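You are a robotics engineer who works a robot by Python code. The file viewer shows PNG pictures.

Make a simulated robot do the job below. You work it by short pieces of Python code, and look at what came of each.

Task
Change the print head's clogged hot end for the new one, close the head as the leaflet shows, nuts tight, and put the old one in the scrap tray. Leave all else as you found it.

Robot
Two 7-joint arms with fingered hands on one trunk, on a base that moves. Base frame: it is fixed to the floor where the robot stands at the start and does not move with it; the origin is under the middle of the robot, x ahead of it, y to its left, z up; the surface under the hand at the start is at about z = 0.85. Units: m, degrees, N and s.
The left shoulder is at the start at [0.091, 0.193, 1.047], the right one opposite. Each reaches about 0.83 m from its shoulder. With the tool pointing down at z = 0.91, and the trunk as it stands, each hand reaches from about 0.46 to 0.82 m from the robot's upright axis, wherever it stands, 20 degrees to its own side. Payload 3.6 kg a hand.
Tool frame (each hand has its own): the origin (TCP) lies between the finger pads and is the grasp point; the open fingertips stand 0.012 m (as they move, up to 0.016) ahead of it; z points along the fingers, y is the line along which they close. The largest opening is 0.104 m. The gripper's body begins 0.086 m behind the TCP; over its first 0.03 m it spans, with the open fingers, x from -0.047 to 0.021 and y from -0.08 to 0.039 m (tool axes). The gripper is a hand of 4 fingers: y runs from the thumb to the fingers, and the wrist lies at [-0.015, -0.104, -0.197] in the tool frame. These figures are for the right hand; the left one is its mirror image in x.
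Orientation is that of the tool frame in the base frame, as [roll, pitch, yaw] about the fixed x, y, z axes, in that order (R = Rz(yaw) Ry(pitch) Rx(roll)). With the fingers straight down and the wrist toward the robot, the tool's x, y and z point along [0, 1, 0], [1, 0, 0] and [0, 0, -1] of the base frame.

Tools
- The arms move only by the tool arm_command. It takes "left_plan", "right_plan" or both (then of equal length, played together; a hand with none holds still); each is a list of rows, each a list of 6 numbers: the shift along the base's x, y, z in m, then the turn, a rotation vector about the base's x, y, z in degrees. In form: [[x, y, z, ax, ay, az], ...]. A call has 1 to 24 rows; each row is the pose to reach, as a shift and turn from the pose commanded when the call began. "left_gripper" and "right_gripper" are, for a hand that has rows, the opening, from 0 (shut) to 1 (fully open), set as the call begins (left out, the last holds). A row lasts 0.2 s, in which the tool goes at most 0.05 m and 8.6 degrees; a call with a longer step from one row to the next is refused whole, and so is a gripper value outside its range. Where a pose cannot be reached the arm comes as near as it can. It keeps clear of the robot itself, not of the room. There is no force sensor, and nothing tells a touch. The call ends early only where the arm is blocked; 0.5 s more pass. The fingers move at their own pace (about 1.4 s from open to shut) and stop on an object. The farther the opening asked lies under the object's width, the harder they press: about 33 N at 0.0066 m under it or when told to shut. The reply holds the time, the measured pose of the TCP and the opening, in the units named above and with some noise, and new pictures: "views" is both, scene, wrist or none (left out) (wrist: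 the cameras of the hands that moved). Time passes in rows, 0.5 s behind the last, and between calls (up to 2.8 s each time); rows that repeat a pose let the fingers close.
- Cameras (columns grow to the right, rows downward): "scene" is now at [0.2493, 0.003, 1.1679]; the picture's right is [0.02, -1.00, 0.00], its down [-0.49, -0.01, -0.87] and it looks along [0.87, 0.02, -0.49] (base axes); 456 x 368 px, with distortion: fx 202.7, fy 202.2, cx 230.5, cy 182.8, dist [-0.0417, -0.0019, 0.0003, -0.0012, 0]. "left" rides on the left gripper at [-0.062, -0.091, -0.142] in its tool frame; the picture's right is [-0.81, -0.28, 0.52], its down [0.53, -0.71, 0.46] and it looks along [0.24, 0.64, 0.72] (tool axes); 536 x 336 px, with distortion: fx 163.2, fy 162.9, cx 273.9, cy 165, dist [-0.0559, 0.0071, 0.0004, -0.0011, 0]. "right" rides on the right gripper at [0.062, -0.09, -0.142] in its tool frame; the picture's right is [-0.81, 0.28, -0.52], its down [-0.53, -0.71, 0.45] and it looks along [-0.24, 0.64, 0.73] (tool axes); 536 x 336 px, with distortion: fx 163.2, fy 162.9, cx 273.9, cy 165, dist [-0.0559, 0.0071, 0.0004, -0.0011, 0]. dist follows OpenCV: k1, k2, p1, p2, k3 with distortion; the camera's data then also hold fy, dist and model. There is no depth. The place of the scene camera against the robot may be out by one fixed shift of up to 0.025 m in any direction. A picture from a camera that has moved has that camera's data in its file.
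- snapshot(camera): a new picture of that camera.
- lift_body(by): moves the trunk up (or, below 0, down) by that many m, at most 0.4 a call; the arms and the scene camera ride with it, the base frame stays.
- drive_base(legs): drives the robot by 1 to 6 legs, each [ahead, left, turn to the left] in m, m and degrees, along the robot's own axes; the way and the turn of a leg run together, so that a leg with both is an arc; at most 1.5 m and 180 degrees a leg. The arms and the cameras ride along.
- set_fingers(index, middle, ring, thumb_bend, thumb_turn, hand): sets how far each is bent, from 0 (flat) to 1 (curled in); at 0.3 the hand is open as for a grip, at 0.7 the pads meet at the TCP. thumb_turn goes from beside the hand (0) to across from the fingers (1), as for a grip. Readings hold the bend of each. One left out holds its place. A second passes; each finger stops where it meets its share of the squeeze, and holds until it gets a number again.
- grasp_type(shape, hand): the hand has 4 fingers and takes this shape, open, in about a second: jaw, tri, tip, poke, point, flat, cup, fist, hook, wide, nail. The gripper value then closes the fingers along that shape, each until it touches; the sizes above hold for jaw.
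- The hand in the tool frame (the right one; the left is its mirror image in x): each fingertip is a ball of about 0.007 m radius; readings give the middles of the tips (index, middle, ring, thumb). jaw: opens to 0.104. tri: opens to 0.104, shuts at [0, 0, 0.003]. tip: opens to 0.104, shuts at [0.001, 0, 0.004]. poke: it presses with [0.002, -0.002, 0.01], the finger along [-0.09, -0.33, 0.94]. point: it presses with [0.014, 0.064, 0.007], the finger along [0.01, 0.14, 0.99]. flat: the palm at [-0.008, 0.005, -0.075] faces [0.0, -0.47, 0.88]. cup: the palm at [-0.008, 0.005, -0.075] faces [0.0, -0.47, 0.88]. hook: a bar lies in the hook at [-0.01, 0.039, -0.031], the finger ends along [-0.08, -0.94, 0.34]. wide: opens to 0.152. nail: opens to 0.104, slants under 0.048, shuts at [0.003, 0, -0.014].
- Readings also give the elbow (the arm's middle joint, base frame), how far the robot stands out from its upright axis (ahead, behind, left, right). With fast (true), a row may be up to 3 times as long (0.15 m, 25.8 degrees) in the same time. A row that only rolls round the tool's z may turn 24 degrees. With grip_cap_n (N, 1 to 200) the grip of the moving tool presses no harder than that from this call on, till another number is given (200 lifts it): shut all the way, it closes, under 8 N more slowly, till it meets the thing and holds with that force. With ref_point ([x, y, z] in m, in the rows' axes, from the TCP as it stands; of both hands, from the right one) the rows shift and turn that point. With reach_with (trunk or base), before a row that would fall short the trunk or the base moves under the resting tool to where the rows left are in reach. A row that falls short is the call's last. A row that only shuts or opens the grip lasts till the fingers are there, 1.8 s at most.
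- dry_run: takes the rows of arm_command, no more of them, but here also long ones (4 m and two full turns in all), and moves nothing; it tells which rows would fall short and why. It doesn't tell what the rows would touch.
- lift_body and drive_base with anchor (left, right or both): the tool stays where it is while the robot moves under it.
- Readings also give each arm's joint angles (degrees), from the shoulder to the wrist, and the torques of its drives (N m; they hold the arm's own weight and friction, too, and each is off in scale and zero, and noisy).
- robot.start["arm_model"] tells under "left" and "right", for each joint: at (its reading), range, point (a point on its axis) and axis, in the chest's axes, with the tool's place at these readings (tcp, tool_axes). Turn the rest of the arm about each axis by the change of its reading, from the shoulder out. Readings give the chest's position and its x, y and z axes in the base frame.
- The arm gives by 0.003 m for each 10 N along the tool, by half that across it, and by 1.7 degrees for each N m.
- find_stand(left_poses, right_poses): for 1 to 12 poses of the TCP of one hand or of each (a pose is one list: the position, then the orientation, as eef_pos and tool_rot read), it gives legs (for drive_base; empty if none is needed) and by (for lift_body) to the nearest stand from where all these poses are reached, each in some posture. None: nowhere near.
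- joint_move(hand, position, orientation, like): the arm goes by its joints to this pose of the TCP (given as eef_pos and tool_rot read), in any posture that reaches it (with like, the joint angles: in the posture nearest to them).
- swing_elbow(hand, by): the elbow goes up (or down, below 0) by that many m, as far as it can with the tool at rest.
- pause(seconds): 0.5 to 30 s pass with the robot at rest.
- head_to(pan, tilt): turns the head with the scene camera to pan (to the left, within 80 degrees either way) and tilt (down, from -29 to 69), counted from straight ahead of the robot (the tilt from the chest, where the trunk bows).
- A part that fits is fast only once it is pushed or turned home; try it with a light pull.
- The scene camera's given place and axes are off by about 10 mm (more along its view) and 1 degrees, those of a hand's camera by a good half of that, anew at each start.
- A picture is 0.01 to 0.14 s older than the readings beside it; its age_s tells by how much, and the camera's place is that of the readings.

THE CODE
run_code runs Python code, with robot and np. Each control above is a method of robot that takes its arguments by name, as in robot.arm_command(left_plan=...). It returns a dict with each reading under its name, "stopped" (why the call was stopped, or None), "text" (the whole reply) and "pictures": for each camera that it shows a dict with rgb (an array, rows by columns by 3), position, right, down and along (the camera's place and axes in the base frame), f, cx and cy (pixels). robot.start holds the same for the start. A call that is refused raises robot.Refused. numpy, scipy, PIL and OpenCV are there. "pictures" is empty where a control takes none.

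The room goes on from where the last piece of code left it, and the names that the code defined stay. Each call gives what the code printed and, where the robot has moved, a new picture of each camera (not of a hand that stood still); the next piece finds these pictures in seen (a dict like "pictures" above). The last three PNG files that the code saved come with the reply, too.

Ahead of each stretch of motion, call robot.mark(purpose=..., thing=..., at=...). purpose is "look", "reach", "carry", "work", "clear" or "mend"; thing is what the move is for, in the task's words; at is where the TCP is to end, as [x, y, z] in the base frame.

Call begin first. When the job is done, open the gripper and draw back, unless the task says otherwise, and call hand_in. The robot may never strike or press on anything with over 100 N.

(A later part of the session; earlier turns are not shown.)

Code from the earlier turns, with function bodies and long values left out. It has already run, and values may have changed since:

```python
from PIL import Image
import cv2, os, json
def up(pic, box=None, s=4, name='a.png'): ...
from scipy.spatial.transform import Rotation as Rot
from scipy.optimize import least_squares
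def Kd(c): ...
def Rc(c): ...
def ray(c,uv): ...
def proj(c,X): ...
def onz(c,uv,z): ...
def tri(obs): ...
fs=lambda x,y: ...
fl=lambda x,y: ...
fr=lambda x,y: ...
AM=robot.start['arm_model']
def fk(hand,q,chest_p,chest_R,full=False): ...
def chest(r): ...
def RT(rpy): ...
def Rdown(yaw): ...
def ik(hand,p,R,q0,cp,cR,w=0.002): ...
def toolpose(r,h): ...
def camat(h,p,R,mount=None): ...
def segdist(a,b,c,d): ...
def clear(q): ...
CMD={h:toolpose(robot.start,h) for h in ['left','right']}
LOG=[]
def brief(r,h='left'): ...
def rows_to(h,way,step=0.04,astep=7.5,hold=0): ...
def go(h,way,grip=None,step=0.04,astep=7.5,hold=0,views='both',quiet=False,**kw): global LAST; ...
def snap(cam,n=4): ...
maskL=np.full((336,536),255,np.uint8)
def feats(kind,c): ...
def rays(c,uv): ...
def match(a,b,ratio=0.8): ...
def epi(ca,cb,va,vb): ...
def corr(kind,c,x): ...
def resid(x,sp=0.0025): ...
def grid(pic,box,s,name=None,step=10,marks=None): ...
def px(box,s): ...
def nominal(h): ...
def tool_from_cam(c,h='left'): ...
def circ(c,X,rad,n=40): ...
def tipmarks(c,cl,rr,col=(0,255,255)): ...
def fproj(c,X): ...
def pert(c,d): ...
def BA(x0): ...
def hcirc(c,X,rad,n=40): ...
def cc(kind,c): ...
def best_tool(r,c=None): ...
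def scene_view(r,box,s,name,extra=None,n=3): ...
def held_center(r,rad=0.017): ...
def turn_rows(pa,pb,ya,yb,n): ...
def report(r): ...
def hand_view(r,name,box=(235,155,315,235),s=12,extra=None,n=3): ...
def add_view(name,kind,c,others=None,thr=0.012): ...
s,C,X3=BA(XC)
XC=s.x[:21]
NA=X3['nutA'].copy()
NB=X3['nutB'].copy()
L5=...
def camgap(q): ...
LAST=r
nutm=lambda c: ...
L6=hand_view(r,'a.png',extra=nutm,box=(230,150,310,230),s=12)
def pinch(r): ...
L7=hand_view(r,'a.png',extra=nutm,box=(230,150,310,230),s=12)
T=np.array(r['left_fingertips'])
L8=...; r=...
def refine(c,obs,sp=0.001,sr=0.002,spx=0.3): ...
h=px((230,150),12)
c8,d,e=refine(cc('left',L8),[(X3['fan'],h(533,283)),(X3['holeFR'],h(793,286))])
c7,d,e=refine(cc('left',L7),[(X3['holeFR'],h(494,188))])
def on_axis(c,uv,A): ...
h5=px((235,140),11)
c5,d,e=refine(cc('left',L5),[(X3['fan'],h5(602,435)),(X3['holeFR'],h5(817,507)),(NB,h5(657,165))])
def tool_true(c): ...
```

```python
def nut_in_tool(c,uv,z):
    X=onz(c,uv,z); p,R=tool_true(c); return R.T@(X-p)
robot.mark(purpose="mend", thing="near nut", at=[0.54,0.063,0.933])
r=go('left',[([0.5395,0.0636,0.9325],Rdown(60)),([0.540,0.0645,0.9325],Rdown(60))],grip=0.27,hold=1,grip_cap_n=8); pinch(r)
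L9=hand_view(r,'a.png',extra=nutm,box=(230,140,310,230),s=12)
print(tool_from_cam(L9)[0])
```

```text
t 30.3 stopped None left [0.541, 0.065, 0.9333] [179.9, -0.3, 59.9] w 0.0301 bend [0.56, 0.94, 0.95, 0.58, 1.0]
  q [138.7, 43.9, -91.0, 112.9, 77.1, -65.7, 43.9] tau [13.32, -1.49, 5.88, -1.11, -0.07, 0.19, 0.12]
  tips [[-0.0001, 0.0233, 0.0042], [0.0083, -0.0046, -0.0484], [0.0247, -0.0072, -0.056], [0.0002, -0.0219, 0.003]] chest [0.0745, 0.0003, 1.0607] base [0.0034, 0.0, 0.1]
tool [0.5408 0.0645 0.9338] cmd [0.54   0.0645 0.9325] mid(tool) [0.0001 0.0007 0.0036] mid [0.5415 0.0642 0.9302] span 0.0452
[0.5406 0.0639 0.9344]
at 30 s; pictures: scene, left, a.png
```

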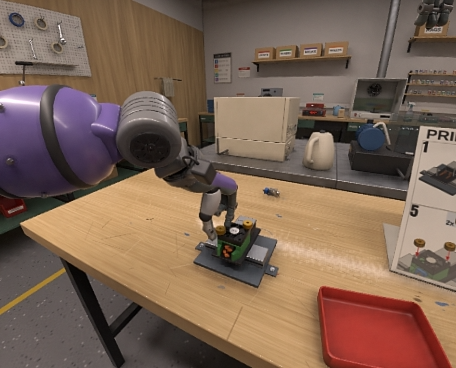

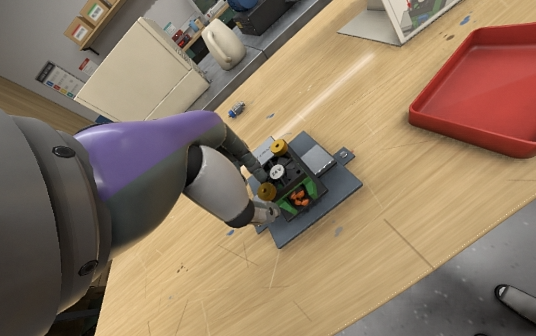

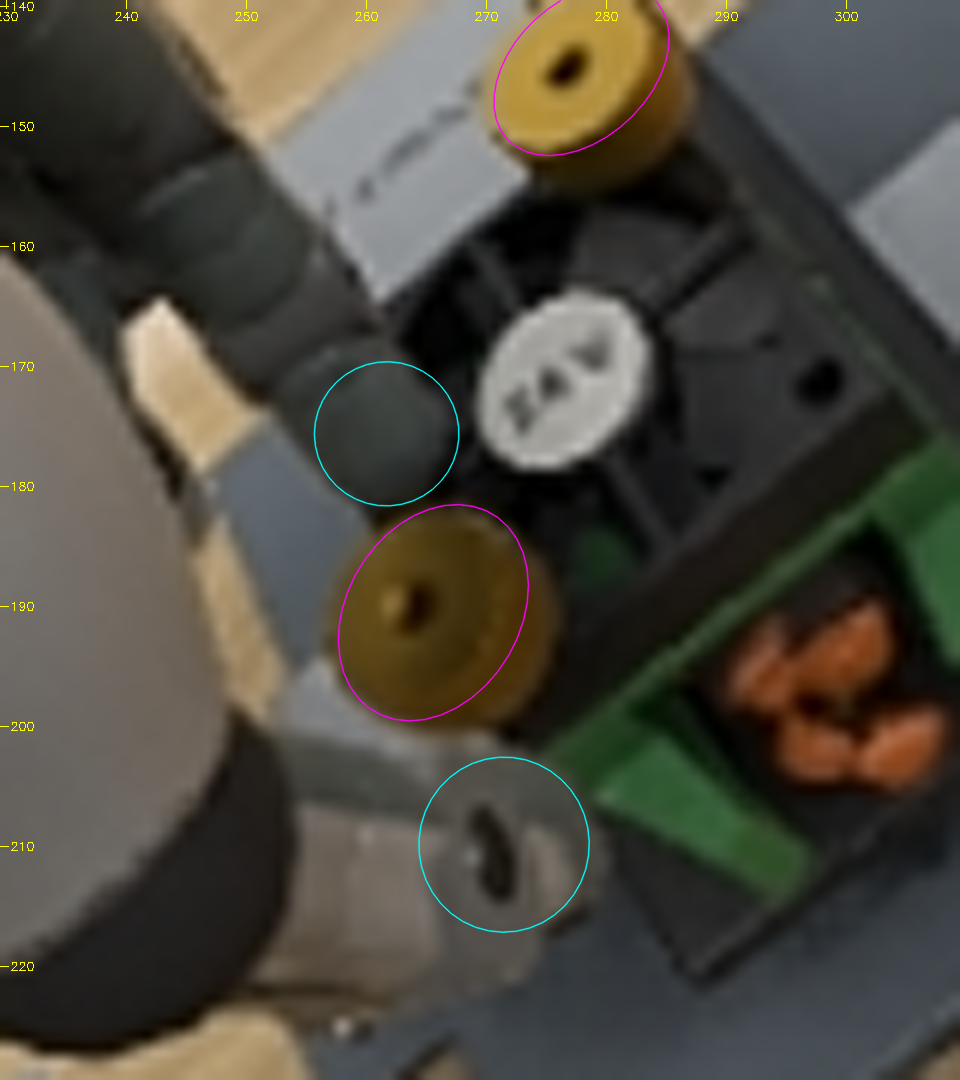

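```python
h=px((230,140),12)
c9,d,e=refine(cc('left',L9),[(X3['fan'],h(563,380)),(X3['holeFR'],h(819,382)),(NB,h(567,66))]); print(d*1000,e,on_axis(c9,h(413,606),NA))
p,R=tool_true(c9); off=R.T@(NA-p); print(p,off)
if abs(off[0])<0.001:
    robot.mark(purpose="work", thing="near nut", at=[0.54,0.063,0.934])
    r=go('left',[([0.540,0.0645,0.9325],Rdown(60))],grip=0.0,hold=2,grip_cap_n=8); pinch(r)
    r=go('left',turn_rows([0.540,0.0645,0.9325],[0.540,0.0642,0.9328],60,180,15),astep=8.5); pinch(r)
    L10=hand_view(r,'a.png',extra=nutm,box=(235,160,335,240),s=12)
    print(tool_from_cam(L10)[0])
```

```text
[-0.99   -0.7599 -0.5061 -0.5073  0.7761  0.0229] [-0.0383 -0.0474  0.38   -0.1555 -0.2369  0.2147] (np.float64(0.9347745231247098), np.float64(0.00022950773532022734))
[0.5395 0.0631 0.9338] [ 0.0002  0.0003 -0.0006]
t 32.2 stopped None left [0.5424, 0.065, 0.9341] [179.6, -0.2, 60.1] w 0.0156 bend [0.64, 0.98, 1.0, 0.63, 1.0]
  q [138.7, 43.8, -91.0, 112.6, 77.0, -65.6, 43.8] tau [13.08, -2.05, 5.85, -0.51, 0.22, 0.08, 0.1]
  tips [[-0.0006, 0.014, 0.004], [0.0082, -0.0034, -0.0549], [0.0247, -0.0064, -0.0629], [0.0002, -0.0162, 0.0024]] chest [0.0748, 0.0002, 1.0606] base [0.0034, 0.0, 0.1]
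tool [0.5421 0.0647 0.9343] cmd [0.54   0.0645 0.9325] mid(tool) [-0.0002 -0.0011  0.0032] mid [0.5411 0.0651 0.9311] span 0.0303
t 35.6 stopped None left [0.5361, 0.0663, 0.9336] [179.9, -0.4, 179.7] w 0.0127 bend [0.65, 1.0, 1.0, 0.65, 1.0]
  q [150.2, 7.5, -111.2, 79.5, 102.0, -112.3, 152.4] tau [17.96, 0.31, 5.95, -5.24, -1.85, 1.25, 0.69]
  tips [[-0.0011, 0.0128, 0.0038], [0.0075, -0.0023, -0.059], [0.025, -0.0038, -0.0655], [0.008, -0.0122, 0.0008]] chest [0.0732, 0.0004, 1.0623] base [0.0033, 0.0, 0.1]
tool [0.5369 0.0649 0.9328] cmd [0.54   0.0642 0.9328] mid(tool) [0.0034 0.0003 0.0023] mid [0.5334 0.0653 0.9305] span 0.0268
[0.5377 0.0636 0.932 ]
at 36 s; pictures: scene, left, a.png
```

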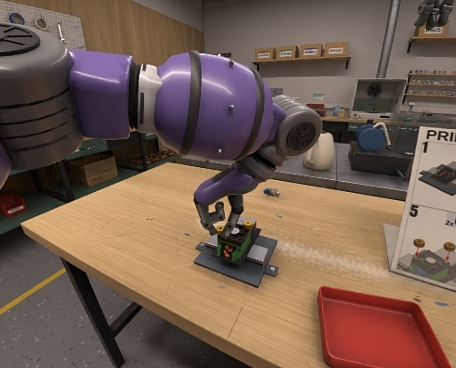

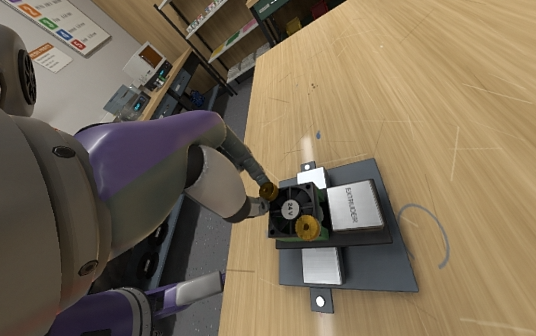

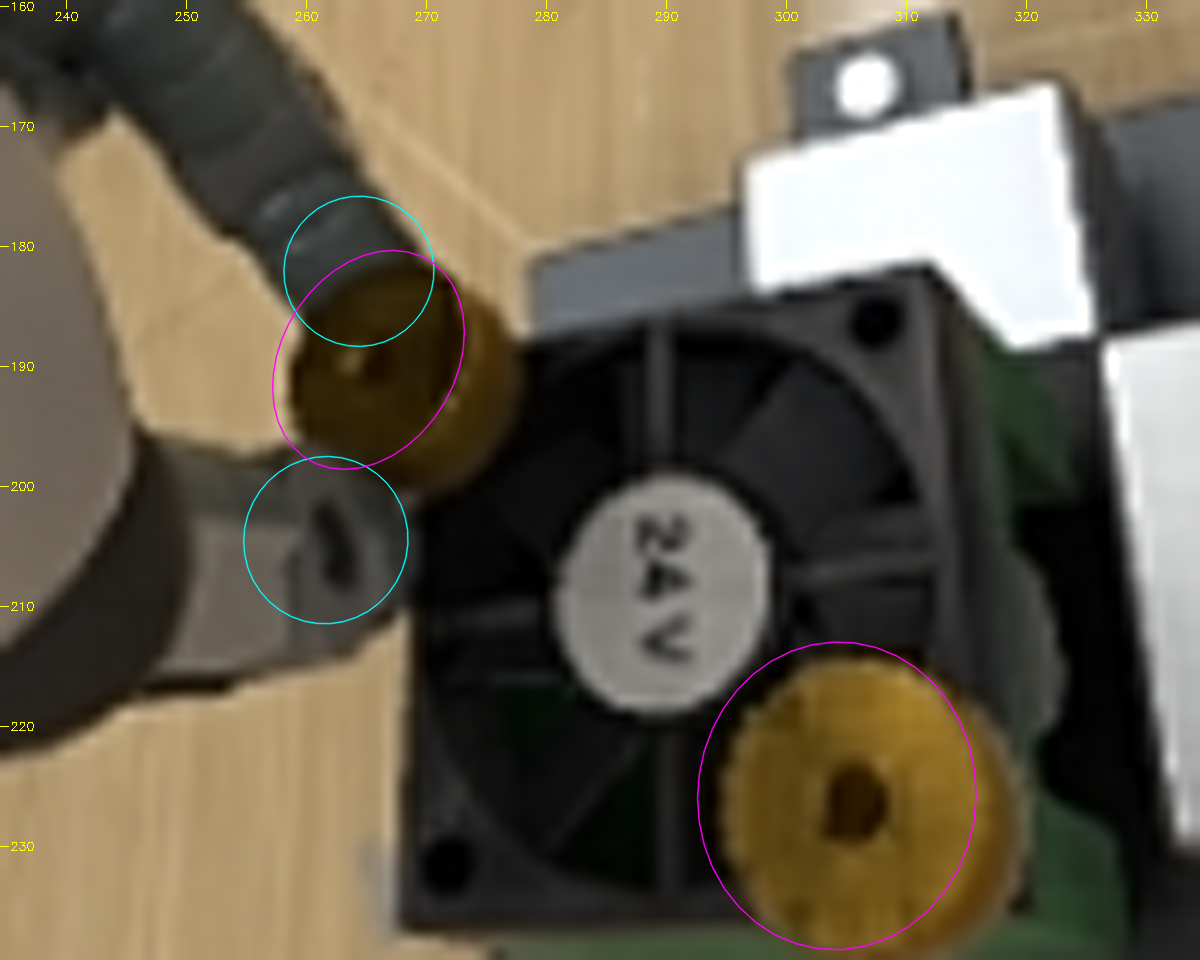

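```python
h=px((235,160),12)
c10,d,e=refine(cc('left',L10),[(X3['fan'],h(662,593)),(X3['holeFR'],h(446,867)),(NB,h(855,802)),(X3['holeBL'],h(875,319))]); print(d*1000,e,on_axis(c10,h(366,358),NA))
p,R=tool_true(c10); off=R.T@(NA-p); print(p,off, Rot.from_matrix(R).as_euler('xyz',degrees=True))
READ=[]
for k,pic,rr in LOG:
    if not any(rr is x for x in READ): READ.append(rr)
def frames(q,cp,cR,hand='left'):
    m=AM[hand]; R=np.eye(3); t=np.zeros(3); out=[]
    for i in range(7):
        a=np.array(m['axis'][i]); a/=np.linalg.norm(a); p=np.array(m['point'][i])
        P_=cp+cR@(R@p+t); A_=cR@R@a
        Ri=Rot.from_rotvec(a*np.radians(q[i]-m['at'][i])).as_matrix(); t=t+R@(p-Ri@p); R=R@Ri
        out.append((P_,A_,cR@R))
    return out,cp+cR@(R@np.array(m['tcp'])+t)
def regress(rr):
    fr_,tcp=frames(rr['left_joint angles'],*chest(rr)); g=np.array([0,0,9.81]); Y=np.zeros((7,28))
    for l in range(7):
        for j in range(l+1):
            Y[j,4*l]=fr_[j][1]@np.cross(fr_[l][0]-fr_[j][0],g)
            for k in range(3): Y[j,4*l+1+k]=fr_[j][1]@np.cross(fr_[l][2][:,k],g)
    J=np.array([np.r_[np.cross(a,tcp-p_),a] for p_,a,_ in fr_])
    return np.c_[Y,np.eye(7)],J
for i,rr in enumerate(READ): print(i,rr['clock'],rr['left_grip_width'],rr['left_tool_rot'][2],rr['left_joint torques'])
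```

```text
[-1.0079  0.9832  0.3596  0.3751  0.3139  1.0282] [ 0.1213  0.1824  0.1413  0.3129 -0.1376 -0.3348 -0.2151 -0.1198] (np.float64(0.9363682824707416), np.float64(0.000482501654842188))
[0.5366 0.0646 0.9324] [-0.0033 -0.0015 -0.002 ] [179.937   -0.5088 179.7943]
0 0.0 0.1036 89.9 [11.49, 0.64, 4.87, -1.43, -0.29, 0.46, 0.12]
1 1.5 0.1036 89.9 [11.75, 0.38, 5.09, -1.11, -0.3, 0.48, 0.13]
2 3.1 0.1036 89.9 [11.6, 0.47, 5.06, -1.47, -0.26, 0.47, 0.12]
3 4.7 0.1036 89.9 [11.58, 0.47, 5.0, -1.16, -0.29, 0.48, 0.11]
4 7.2 0.0401 49.8 [13.47, 0.0, 6.04, -0.01, -0.14, 0.69, 0.13]
5 8.9 0.0399 10.1 [16.86, 0.1, 6.14, 1.33, 0.27, 0.63, 0.15]
6 10.7 0.0399 -30.1 [18.54, -0.2, 5.58, 1.49, 0.58, 0.3, 0.13]
7 11.8 0.0339 -32.9 [19.69, -0.38, 6.29, 1.51, 0.64, 0.23, 0.09]
8 13.7 0.0085 -32.8 [19.39, -2.2, 6.73, 2.16, 1.14, 0.79, 0.1]
9 18.9 0.0 147.0 [14.97, 0.21, 5.48, 0.01, 1.11, -1.35, -0.14]
10 22.0 0.0375 75.2 [14.37, -1.96, 7.54, -1.67, -0.46, 0.28, 0.12]
11 25.5 0.0321 0.0 [15.32, -1.86, 6.65, -0.41, 0.31, 0.03, 0.05]
12 26.3 0.0186 0.0 [15.87, -0.8, 6.07, -0.26, 0.13, -0.04, 0.08]
13 28.4 0.0151 59.6 [14.57, 0.37, 6.35, -1.71, -0.52, -0.54, 0.01]
14 30.3 0.0301 59.9 [13.32, -1.49, 5.88, -1.11, -0.07, 0.19, 0.12]
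15 32.2 0.0156 60.1 [13.08, -2.05, 5.85, -0.51, 0.22, 0.08, 0.1]
16 35.6 0.0127 179.7 [17.96, 0.31, 5.95, -5.24, -1.85, 1.25, 0.69]
at 36 s; pictures: none, as the robot has not moved
```

```python
FREE=[READ[i] for i in [0,4,5,6,7,10,11,14]]
Wj=1/np.array([.7,.7,.5,.5,.12,.12,.04])
def fit_grav():
    Y=np.vstack([regress(rr)[0]*Wj[:,None] for rr in FREE]); t=np.concatenate([np.array(rr['left_joint torques'])*Wj for rr in FREE])
    s=np.r_[np.tile([1.5,.08,.08,.08],7),[.7,.7,.5,.5,.12,.12,.04]]
    th=np.linalg.solve(Y.T@Y+np.diag(1/s**2),Y.T@t); return th,((t-Y@th).reshape(-1,7)/Wj)
TH,res=fit_grav(); print(res.round(2))
def wrench(rr,ref=None):
    Y,J=regress(rr); t=np.array(rr['left_joint torques'])-Y@TH
    if ref is not None: t=t-(np.array(ref['left_joint torques'])-regress(ref)[0]@TH)
    A=J*Wj[:,None]; s=np.array([30,30,30,.1,.1,.3])
    w=-np.linalg.solve(A.T@A+np.diag(1/s**2),A.T@(t*Wj)); return w   # on the hand, base axes
for i,rr in enumerate(READ):
    w=wrench(rr); R=RT(rr['left_tool_rot']); print(i,rr['left_grip_width'],rr['left_tool_rot'][2],'F base',w[:3].round(1),'F tool',(R.T@w[:3]).round(1),'M',w[3:].round(2))
```

```text
[[ 0.12 -0.1  -0.25 -0.21  0.07  0.03  0.01]
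 [-0.18 -0.56  0.25  0.27 -0.08  0.21  0.02]
 [ 0.4  -0.02  0.23  0.17 -0.04  0.22  0.04]
 [-0.08  0.48 -0.21 -0.    0.04  0.1   0.02]
 [ 1.17  0.13  0.34 -0.21  0.09  0.06 -0.02]
 [ 0.38 -0.07  0.84  0.08 -0.1  -0.09  0.01]
 [-1.03 -0.9  -0.29 -0.25 -0.1  -0.31 -0.06]
 [-0.7   0.28 -0.95  0.16  0.14 -0.25  0.01]]
0 0.1036 89.9 F base [-0.1  0.3  0.3] F tool [ 0.3 -0.1 -0.3] M [ 0.01 -0.01  0.  ]
1 0.1036 89.9 F base [ 0.3  0.5 -0.4] F tool [0.5 0.3 0.4] M [-0.01 -0.   -0.01]
2 0.1036 89.9 F base [ 0.2  0.4 -0.1] F tool [0.4 0.2 0.1] M [ 0.01 -0.01  0.01]
3 0.1036 89.9 F base [ 0.1  0.4 -0. ] F tool [0.4 0.1 0. ] M [-0.01 -0.    0.01]
4 0.0401 49.8 F base [-0.7  0.8 -0.1] F tool [ 0.2 -1.1  0.1] M [-0.01  0.01 -0.01]
5 0.0399 10.1 F base [-0.4  0.5 -0.8] F tool [-0.3 -0.5  0.8] M [-0.    0.01 -0.05]
6 0.0399 -30.1 F base [-0.   0.2  0.1] F tool [-0.2 -0.2 -0.1] M [ 0.02 -0.01 -0.04]
7 0.0339 -32.9 F base [-0.6 -0.3 -1.9] F tool [-0.3  0.6  1.9] M [ 0.   -0.01  0.02]
8 0.0085 -32.8 F base [ 0.1  3.3 -2. ] F tool [-1.7 -2.9  2. ] M [ 0. -0.  0.]
9 0.0 147.0 F base [ 8.7 -3.6  0.8] F tool [-9.3  1.8 -0.8] M [ 0.01  0.01 -0.12]
10 0.0375 75.2 F base [ 0.7 -0.6 -1.8] F tool [-0.4  0.8  1.8] M [-0.01  0.01 -0.03]
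11 0.0321 0.0 F base [ 0.4 -0.3  1.6] F tool [ 0.4  0.3 -1.6] M [-0.02 -0.01  0.08]
12 0.0186 0.0 F base [ 0.2 -1.3  1.7] F tool [ 0.2  1.3 -1.7] M [-0.02  0.    0.01]
13 0.0151 59.6 F base [ 0.9 -5.  -1.1] F tool [-3.9  3.3  1.1] M [-0.    0.01 -0.09]
14 0.0301 59.9 F base [ 0.4 -0.4  1.8] F tool [-0.2  0.5 -1.8] M [ 0.01 -0.   -0.04]
15 0.0156 60.1 F base [ 2.  -0.5  1.9] F tool [ 0.6  2.  -1.9] M [-0.01  0.   -0.02]
16 0.0127 179.7 F base [-9.3  3.5 -0.8] F tool [9.3 3.5 0.9] M [-0.01  0.01 -0.34]
at 36 s; pictures: none, as the robot has not moved
```

```python
U=np.array([np.cos(np.radians(-20.3)),np.sin(np.radians(-20.3)),0]); Vv=np.array([-U[1],U[0],0]); Z=np.array([0,0,1.])
HC=np.r_[(NA[:2]+NB[:2])/2,0]
def hp(u,v,z): return HC+U*u+Vv*v+Z*z
def sq(c,hu,hv,z,u0=0,v0=0): return proj(c,[hp(u0+a*hu,v0+b*hv,z) for a,b in [(1,1),(1,-1),(-1,-1),(-1,1),(1,1)]])
S=scene_view(LAST,(200,205,255,250),20,'a.png',extra=lambda c:nutm(c)+[(sq(c,.025,.025,0.9218),(255,255,0),'line')],n=5)
g=(255*(S['rgb']/255.)**0.55).astype(np.uint8); grid(g,(200,205,255,250),20,'b.png')
```

```text
at 36 s; pictures: a.png, b.png
```

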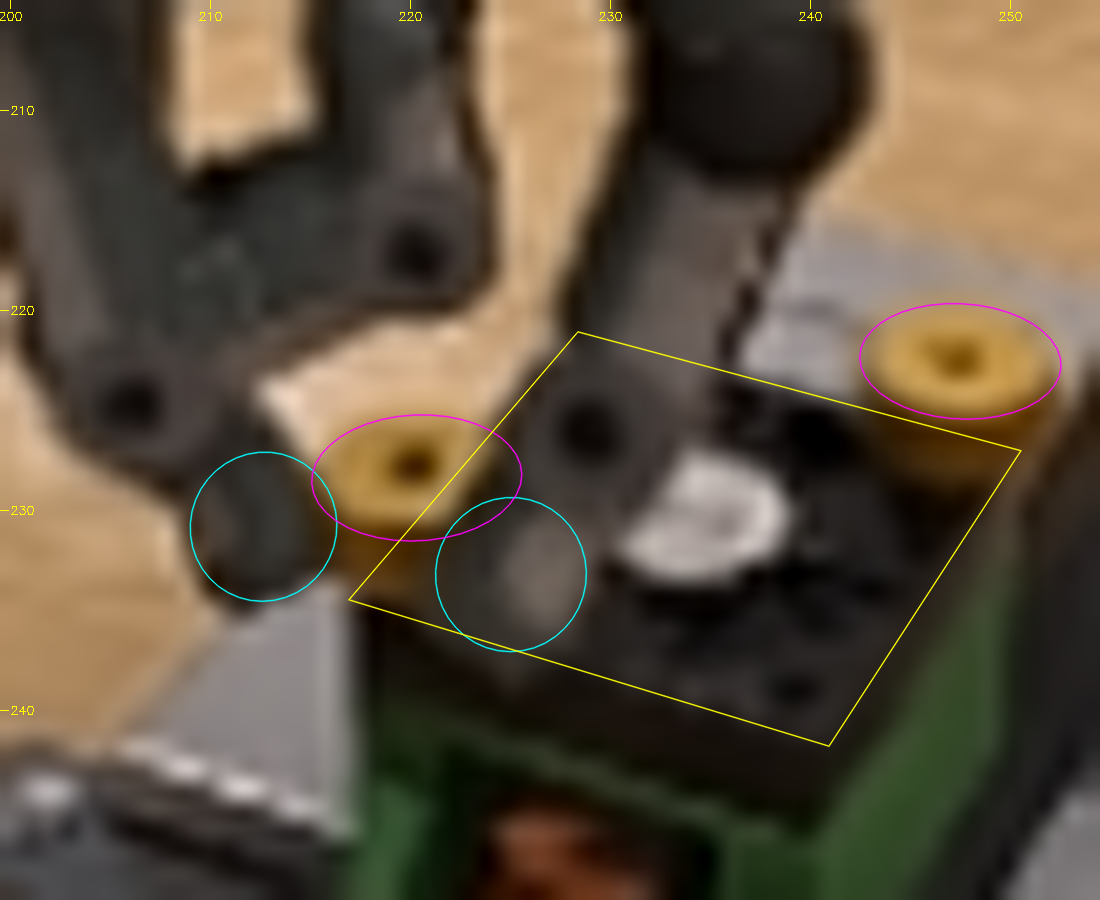

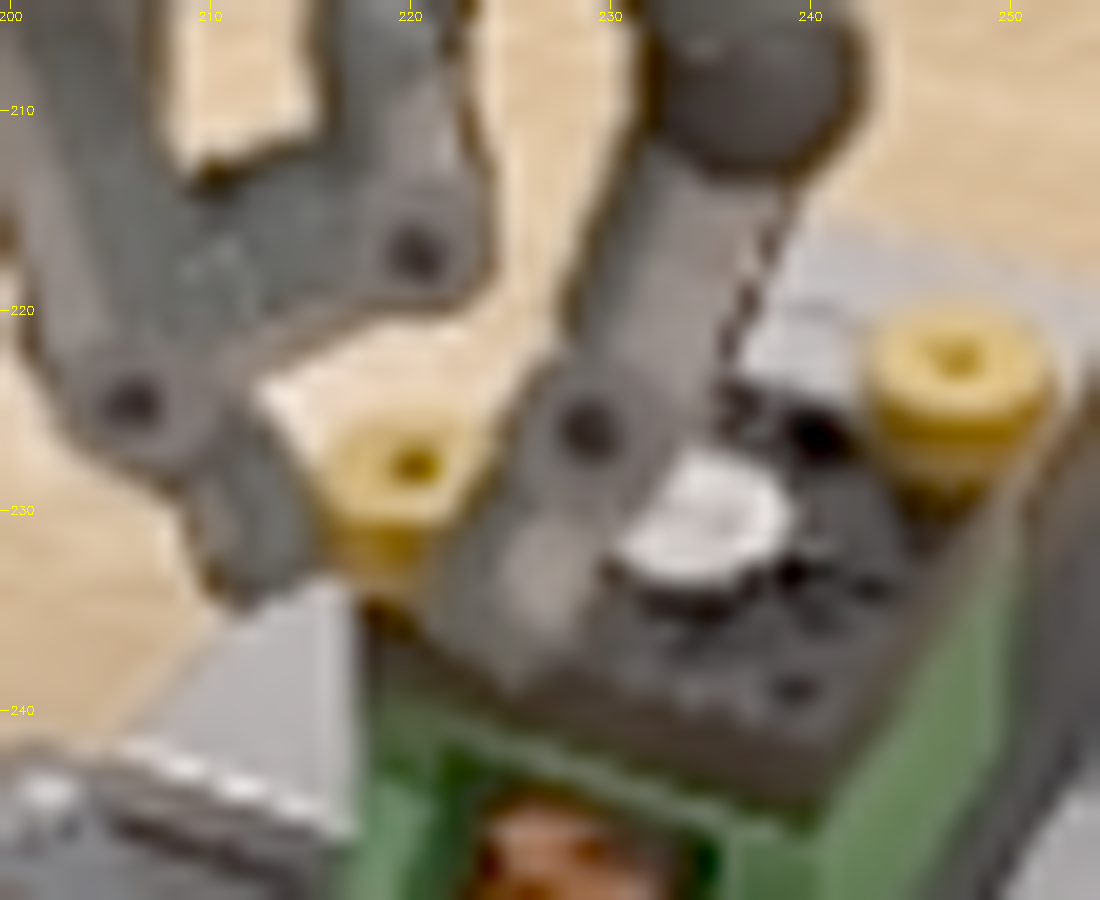

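```python
def back_stroke(xy,z,y_from,y_to,grip=0.31,n=12):
    p=np.r_[xy,z]; p0=CMD['left'][0]
    way=[(p0+(p-p0)*0.5,Rdown(y_from)),(p,Rdown(y_from))]+turn_rows(p,p,y_from,y_to,n)
    return go('left',way,grip=grip,astep=24,quiet=True)
def force(r):
    w=wrench(r); R=RT(r['left_tool_rot']); print('   F base',w[:3].round(1),'F tool',(R.T@w[:3]).round(1),'Mz',round(w[5],2))
robot.mark(purpose="work", thing="near nut", at=[0.54,0.063,0.937])
r=back_stroke([0.5402,0.0643],0.9358,180,0); brief(r); pinch(r); force(r); FREE.append(r)
L11=hand_view(r,'a.png',extra=nutm,box=(230,150,310,230),s=12); print(tool_from_cam(L11)[0])
```

```text
t 38.9 stopped None left [0.5407, 0.0647, 0.9356] [179.7, 0.0, -0.1] w 0.0329 bend [0.56, 0.93, 0.95, 0.57, 1.0]
  q [133.0, 39.1, -87.1, 87.8, 120.8, -69.9, -43.6] tau [17.77, -1.95, 7.9, -0.84, 0.58, 0.36, 0.13]
  tips [[-0.0013, 0.0245, 0.004], [0.0088, -0.004, -0.0461], [0.0244, -0.0065, -0.0561], [0.0012, -0.0237, 0.0031]] chest [0.0745, 0.0001, 1.0631] base [0.0034, 0.0, 0.1]
tool [0.5399 0.0641 0.9357] cmd [0.5402 0.0643 0.9358] mid(tool) [-0.0001  0.0004  0.0036] mid [0.5399 0.0637 0.9321] span 0.0483
   F base [ 0.2 -0.4 -2.8] F tool [0.2 0.4 2.8] Mz 0.01
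[0.5391 0.0636 0.9358]
at 39 s; pictures: scene, left, a.png
```

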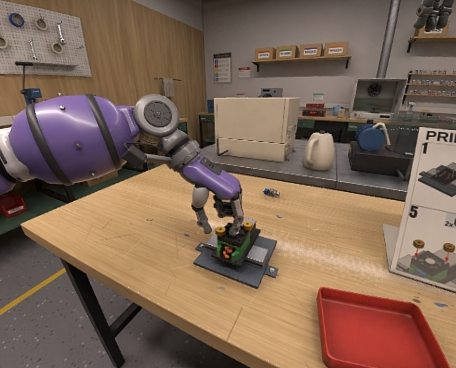

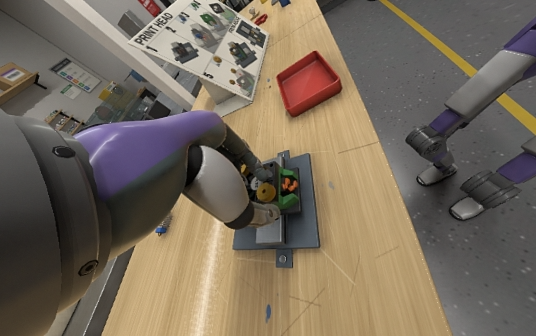

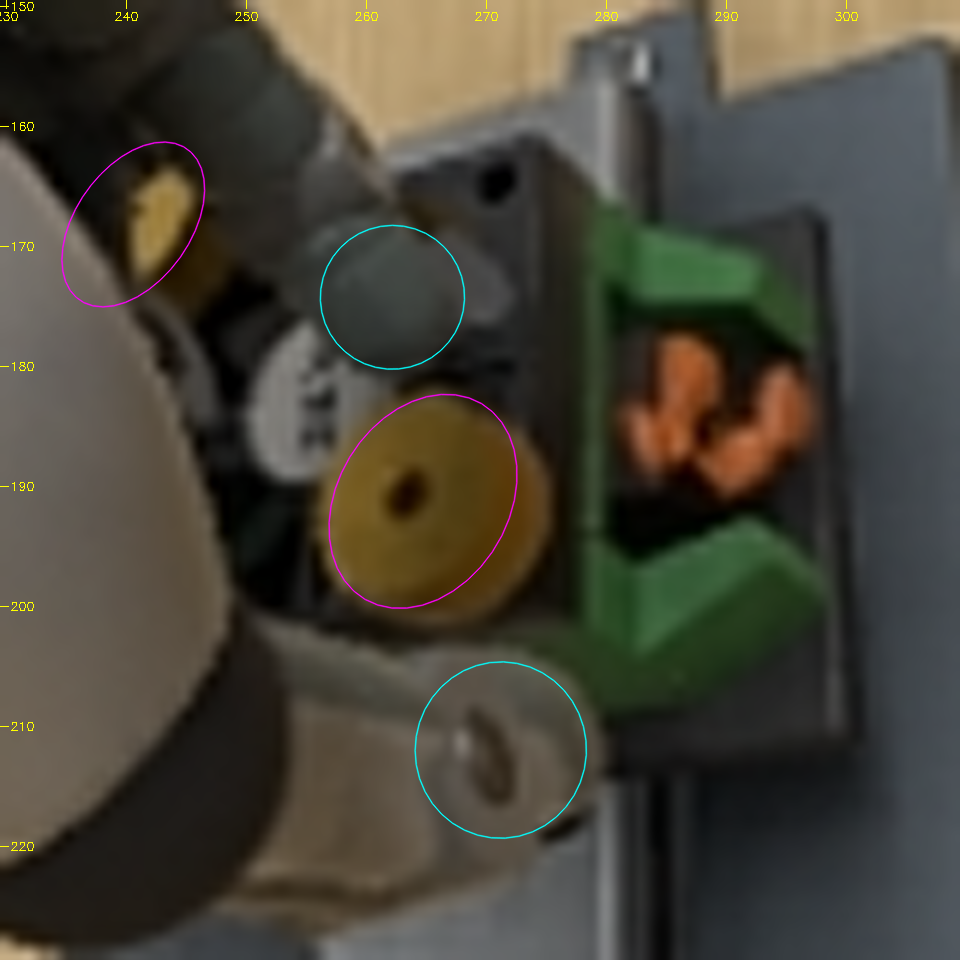

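```python
import time
ZT=0.8504
gx,gy=np.meshgrid(np.arange(0.38,0.95,0.001),np.arange(-0.2,0.42,0.001),indexing='ij')
GP=np.c_[gx.ravel(),gy.ravel(),np.full(gx.size,ZT)]
def woodmask(c,kind):
    hsv=cv2.cvtColor(cv2.medianBlur(c['rgb'],7),cv2.COLOR_RGB2HSV)
    m=((hsv[...,0]>12)&(hsv[...,0]<23)&(hsv[...,1]>60)&(hsv[...,1]<150)&(hsv[...,2]>95)).astype(np.uint8)
    m=cv2.morphologyEx(m,cv2.MORPH_OPEN,np.ones((7,7),np.uint8))
    m=cv2.morphologyEx(m,cv2.MORPH_CLOSE,np.ones((9,9),np.uint8))
    if kind=='left': m[maskL==0]=0
    return cv2.erode(m,np.ones((7,7),np.uint8),borderValue=0)
def ortho(c,kind,wm=None):
    dep=(GP-c['position'])@c['along']; Y=(GP-c['position'])
    ok=(dep>0.05)&(np.linalg.norm(Y,axis=1)<dep*2.3)&(np.linalg.norm(Y,axis=1)<0.55)
    uv=np.full((len(GP),2),-10.,np.float32); uv[ok]=fproj(c,GP[ok]); uv=uv.reshape(gx.shape+(2,))
    g=np.log(c['rgb'].astype(np.float32)[...,:2].mean(2)+10)
    I=cv2.remap(g,uv,None,cv2.INTER_CUBIC); m=cv2.remap((woodmask(c,kind) if wm is None else wm).astype(np.float32),uv,None,cv2.INTER_LINEAR)>0.99
    mf=m.astype(np.float32); B=lambda a,s:cv2.GaussianBlur(a,(0,0),s)
    H=B(I*mf,1.3)/np.maximum(B(mf,1.3),1e-3)-B(I*mf,4)/np.maximum(B(mf,4),1e-3)
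    return H*mf,cv2.erode(m.astype(np.uint8),np.ones((5,5),np.uint8))>0
def mosaic(cams):
    A=0;W=0
    for kind,c in cams:
        H,m=ortho(c,kind); d=np.linalg.norm(GP-c['position'],axis=1).reshape(gx.shape); w=m/d**4; A=A+H*w; W=W+w
    return (A/np.maximum(W,1e-9)).astype(np.float32),W>0
MOS,MOSM=mosaic([('left',C[k]) for k in ['L0','L1','L2','L4']])
def align(c,kind='left',it=6,verbose=False):
    d=np.zeros(6); wm=woodmask(c,kind); sg=np.r_[[.001]*3,[.0015]*3]
    for i in range(it):
        cd=pert(c,d); H,m=ortho(cd,kind,wm); m=m&cv2.erode(MOSM.astype(np.uint8),np.ones((5,5),np.uint8)).astype(bool)
        Hm=(H+MOS)/2; g0,g1=np.gradient(Hm,0.001); X=GP[m.ravel()]; v=X-cd['position']
        G=np.c_[g0[m],g1[m]]; G3=np.c_[G,-(G*v[:,:2]).sum(1)/v[:,2]]
        J=-np.c_[G3,np.cross(v,G3)]; e=(H-MOS)[m]
        s=1.48*np.median(abs(e)); w=1/(1+(e/(3*s))**2)/s**2/40
        A=(J*w[:,None]).T@J+np.diag(1/sg**2); d=d+np.linalg.solve(A,-(J*w[:,None]).T@e-d/sg**2)
    if verbose: print('align',(d*1000).round(2),'sd',(np.sqrt(np.diag(np.linalg.inv(A)))*1000).round(2),'ncc',np.corrcoef(H[m],MOS[m])[0,1].round(2),m.sum())
    return pert(c,d)
for k in ['L0','L1','L2','L4']: align(C[k],verbose=True)
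Image.fromarray(np.clip(128+MOS[::-1,::-1]*2500,0,255).astype(np.uint8)).resize((1240,1140)).save('a.png')
h=px((230,150),12)
for nm,Lx,uv in [('L5',L5,h5(427,620)),('L6',L6,h(402,503)),('L7',L7,h(402,503)),('L8',L8,h(384,509)),('L9',L9,px((230,140),12)(413,606)),('L10',L10,px((235,160),12)(366,358)),('L11',L11,h(406,493))]:
    c=align(cc('left',Lx),verbose=True); print(nm,on_axis(c,uv,NA),tool_true(c)[0])
```

```text
align [ 0.98 -0.23 -0.07  0.38  1.88  0.4 ] sd [0.1  0.14 0.12 0.27 0.3  0.21] ncc 0.92 111979
align [ 0.56 -0.07  0.26  0.29  1.59  0.12] sd [0.05 0.06 0.05 0.1  0.16 0.08] ncc 0.91 100215
align [ 0.25 -0.32  0.63  1.34  1.73  0.24] sd [0.04 0.08 0.07 0.21 0.14 0.12] ncc 0.95 99171
align [ 0.05  0.04  0.08 -0.1   0.27 -0.31] sd [0.01 0.01 0.01 0.03 0.03 0.02] ncc 0.99 150270
align [ 1.13 -0.01  0.33 -0.54  3.63  1.41] sd [0.04 0.07 0.06 0.13 0.2  0.1 ] ncc 0.88 120027
L5 (np.float64(0.9358272894665918), np.float64(1.3816378783749842e-05)) [0.539  0.0628 0.9548]
align [-0.71  0.84  0.56  4.23  0.77  0.67] sd [0.05 0.1  0.07 0.33 0.16 0.21] ncc 0.91 88502
L6 (np.float64(0.9351307476905881), np.float64(0.0002941410108844627)) [0.5384 0.0631 0.9346]
align [-0.65  0.9   0.57  3.84  0.98  0.32] sd [0.05 0.1  0.07 0.34 0.17 0.21] ncc 0.89 88235
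L7 (np.float64(0.9356017881910305), np.float64(9.991429707899761e-05)) [0.5384 0.0624 0.9345]
align [ 0.34 -0.03 -0.26  1.68  3.49  1.08] sd [0.05 0.07 0.07 0.13 0.24 0.12] ncc 0.89 108207
L8 (np.float64(0.9356426693007072), np.float64(3.7236980362015845e-05)) [0.5389 0.0603 0.9339]
align [-0.7  -0.5   0.68  0.24  4.04  0.09] sd [0.05 0.07 0.07 0.13 0.23 0.12] ncc 0.89 109101
L9 (np.float64(0.9354608814507772), np.float64(0.00014392028296111124)) [0.5394 0.0634 0.9346]
align [-0.88  1.22  0.69 -1.21 -0.36 -1.6 ] sd [0.05 0.05 0.04 0.15 0.15 0.08] ncc 0.93 138804
L10 (np.float64(0.9364106543087463), np.float64(6.637995492401116e-06)) [0.537  0.0648 0.9326]
align [-0.53  0.26 -0.23  1.91  0.2   0.39] sd [0.05 0.1  0.08 0.34 0.17 0.21] ncc 0.89 88295
L11 (np.float64(0.9351744753645944), np.float64(0.00011861354421412058)) [0.5386 0.0641 0.9353]
at 39 s; pictures: a.png
```

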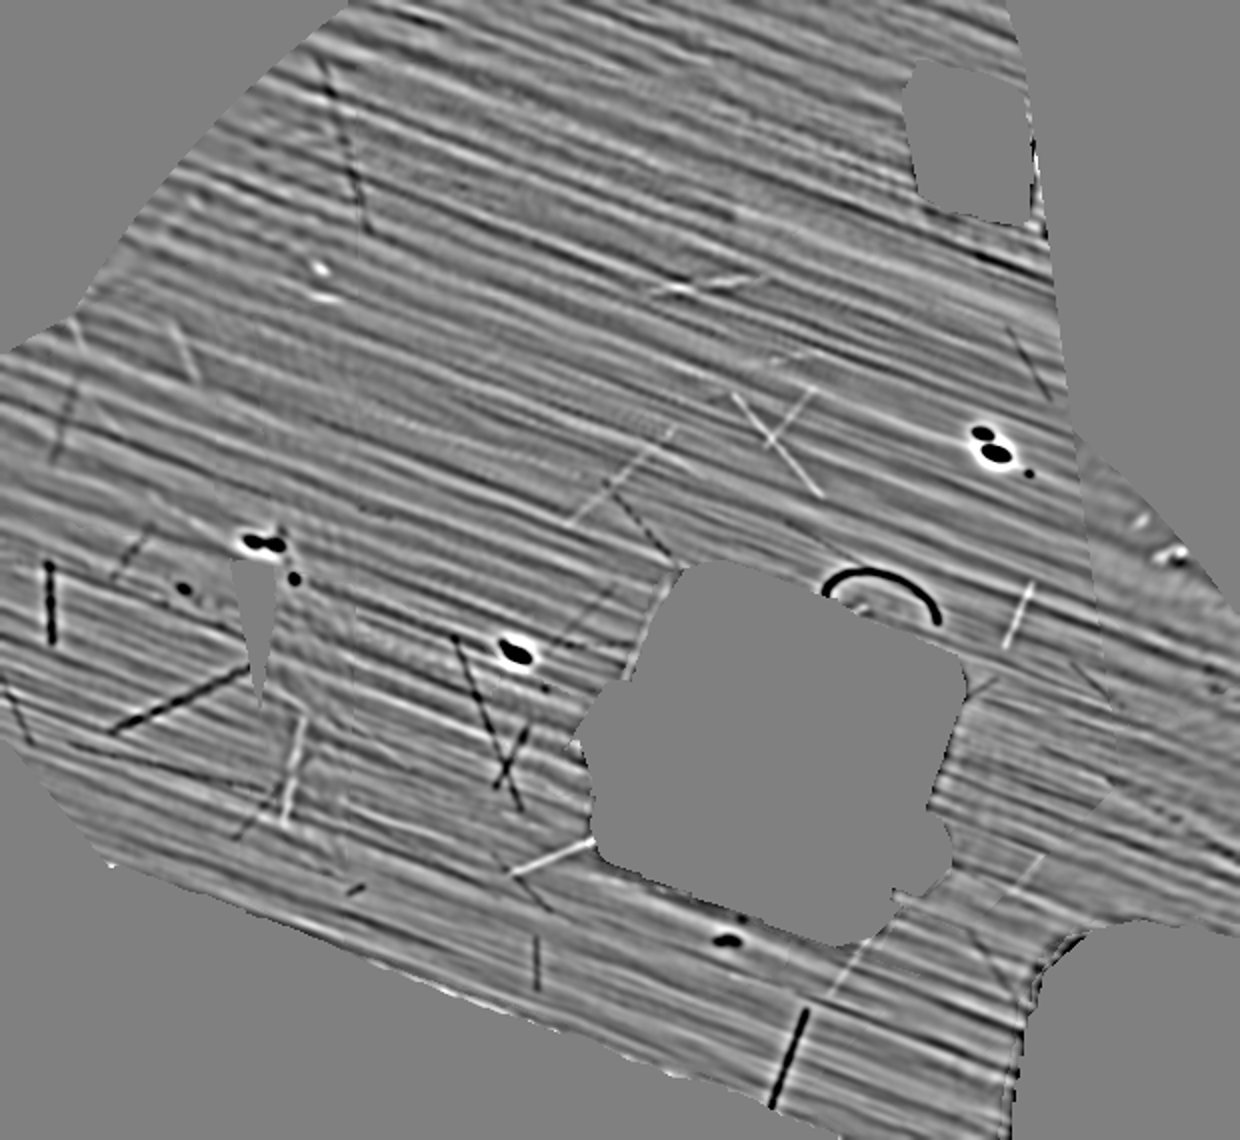

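```python
r=go('left',[([0.5408,0.0640,0.9358],Rdown(0))],grip=0.0,hold=2,grip_cap_n=10,quiet=True); pinch(r)
r=go('left',turn_rows([0.5408,0.0640,0.9358],[0.5406,0.0640,0.9365],0,180,22),astep=8.5); pinch(r); force(r)
L12=hand_view(r,'a.png',extra=nutm,box=(235,160,335,240),s=12)
c12=align(cc('left',L12),verbose=True); print(tool_true(c12)[0])
S=scene_view(LAST,(200,205,255,250),20,'b.png',extra=nutm,n=3)
```

```text
tool [0.5414 0.0633 0.9354] cmd [0.5408 0.064  0.9358] mid(tool) [-0.0006 -0.0009  0.0027] mid [0.5408 0.0642 0.9326] span 0.03
t 45.7 stopped None left [0.5411, 0.0644, 0.936] [179.9, 0.2, -179.9] w 0.016 bend [0.65, 1.0, 1.0, 0.64, 1.0]
  q [150.0, 7.4, -110.8, 78.9, 101.4, -112.6, 152.7] tau [17.97, 0.82, 5.67, -3.52, -0.82, -0.4, 0.27]
  tips [[-0.0017, 0.0135, 0.004], [0.0083, -0.0023, -0.0586], [0.0249, -0.005, -0.0667], [0.0, -0.0149, 0.0034]] chest [0.0744, 0.0001, 1.0629] base [0.0034, 0.0, 0.1]
tool [0.541  0.0636 0.9355] cmd [0.5406 0.064  0.9365] mid(tool) [-0.0008 -0.0007  0.0037] mid [0.5418 0.0629 0.9318] span 0.0285
   F base [-1.3 -0.5 -3. ] F tool [ 1.3 -0.5  3. ] Mz -0.09
align [-0.47  0.51  1.18  0.48 -0.6  -2.48] sd [0.05 0.05 0.04 0.16 0.15 0.08] ncc 0.92 142565
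[0.5407 0.0636 0.9361]
at 46 s; pictures: scene, left, a.png, b.png
```

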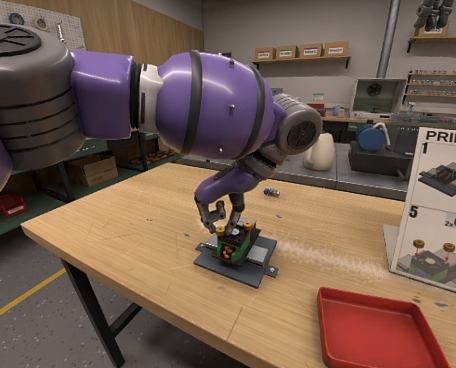

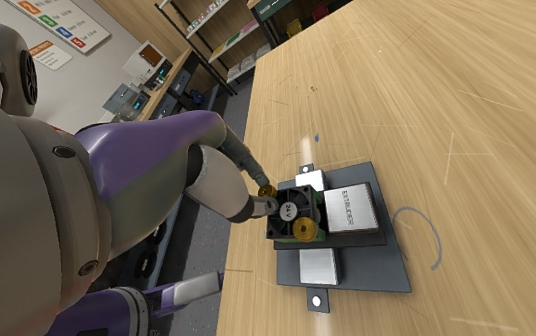

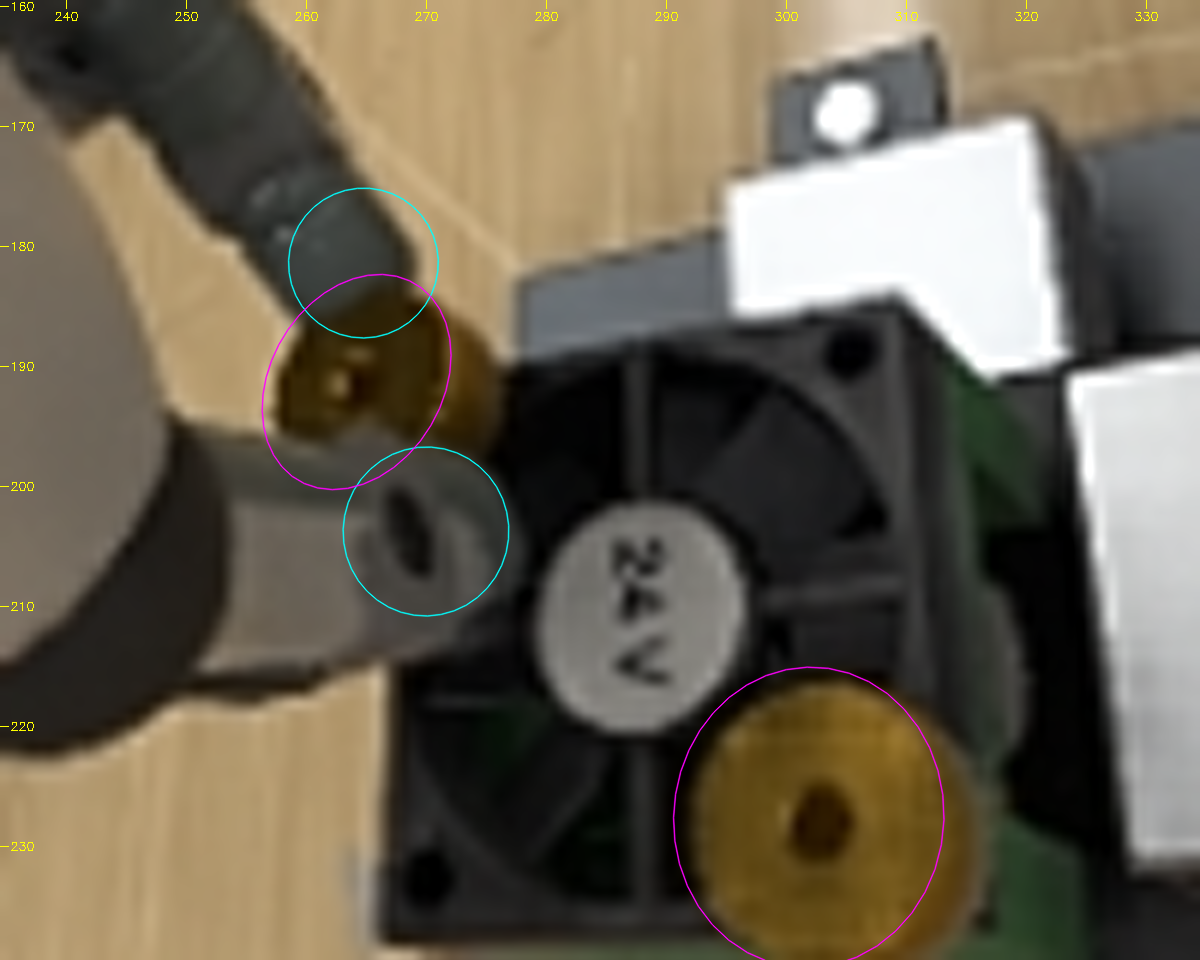

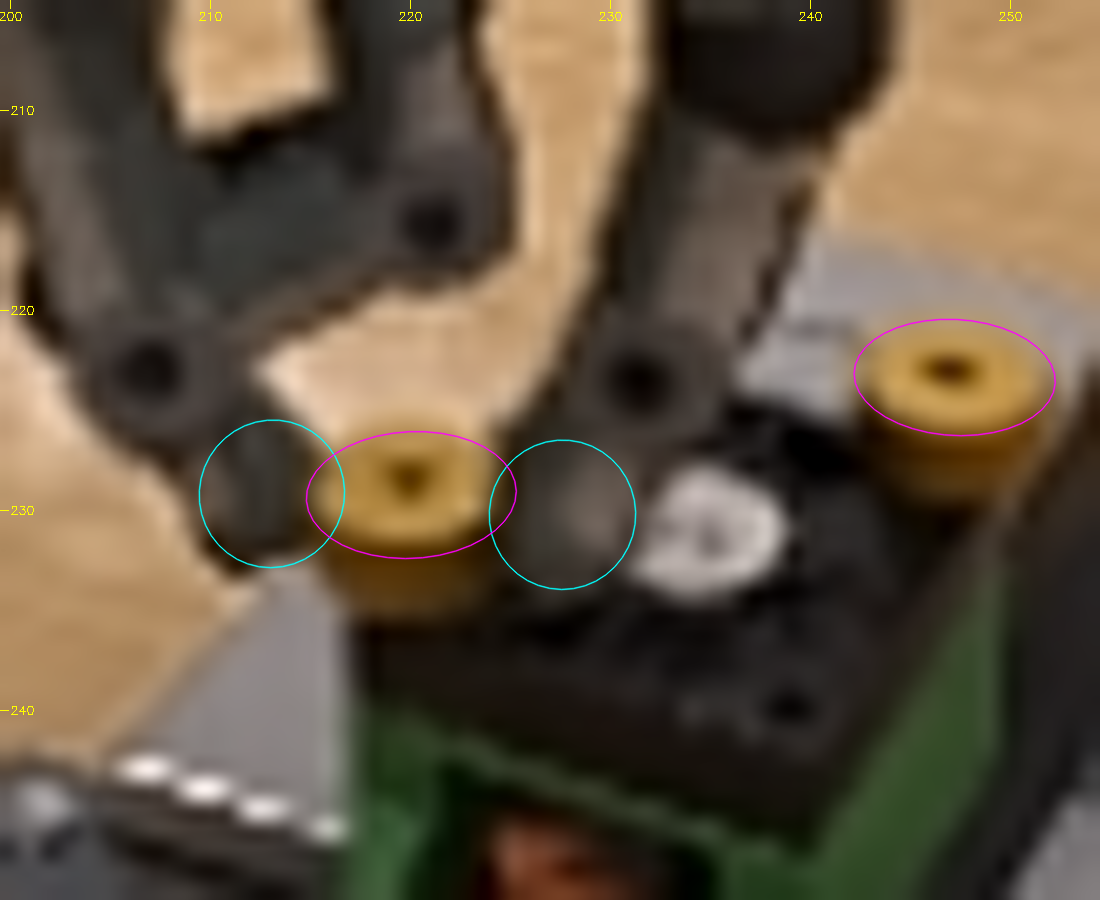

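```python
r12=LAST
r=go('left',[([0.5406,0.0640,0.9395],Rdown(180),0.0015)]); pinch(r); force(r); print(wrench(r,r12))
L13=hand_view(r,'a.png',extra=nutm,box=(235,160,335,240),s=12)
c13=align(cc('left',L13),verbose=True); print(tool_true(c13)[0])
S=scene_view(LAST,(200,205,255,250),20,'b.png',extra=nutm,n=3)
```

```text
t 46.3 stopped None left [0.541, 0.0639, 0.9371] [179.9, 0.1, -179.9] w 0.0159 bend [0.65, 1.0, 1.0, 0.64, 1.0]
  q [150.0, 7.3, -110.7, 78.8, 101.4, -112.8, 152.6] tau [20.52, 0.83, 6.25, -3.9, -0.96, -0.71, 0.24]
  tips [[-0.0017, 0.0135, 0.004], [0.0083, -0.0023, -0.0586], [0.0249, -0.005, -0.0667], [-0.0008, -0.0163, 0.0023]] chest [0.0745, 0.0002, 1.0628] base [0.0034, 0.0, 0.1]
tool [0.5408 0.0633 0.9372] cmd [0.5406 0.064  0.9395] mid(tool) [-0.0013 -0.0014  0.0032] mid [0.542  0.0619 0.9341] span 0.0299
   F base [-0.9 -0.1 -7.6] F tool [ 0.9 -0.1  7.5] Mz -0.04
[ 0.3301  0.4384 -4.5445  0.0087 -0.009   0.0588]
align [-0.25  1.11 -0.22 -1.66 -0.76 -1.  ] sd [0.04 0.05 0.04 0.15 0.15 0.08] ncc 0.92 142212
[0.5405 0.0637 0.9369]
at 46 s; pictures: scene, a.png, b.png
```

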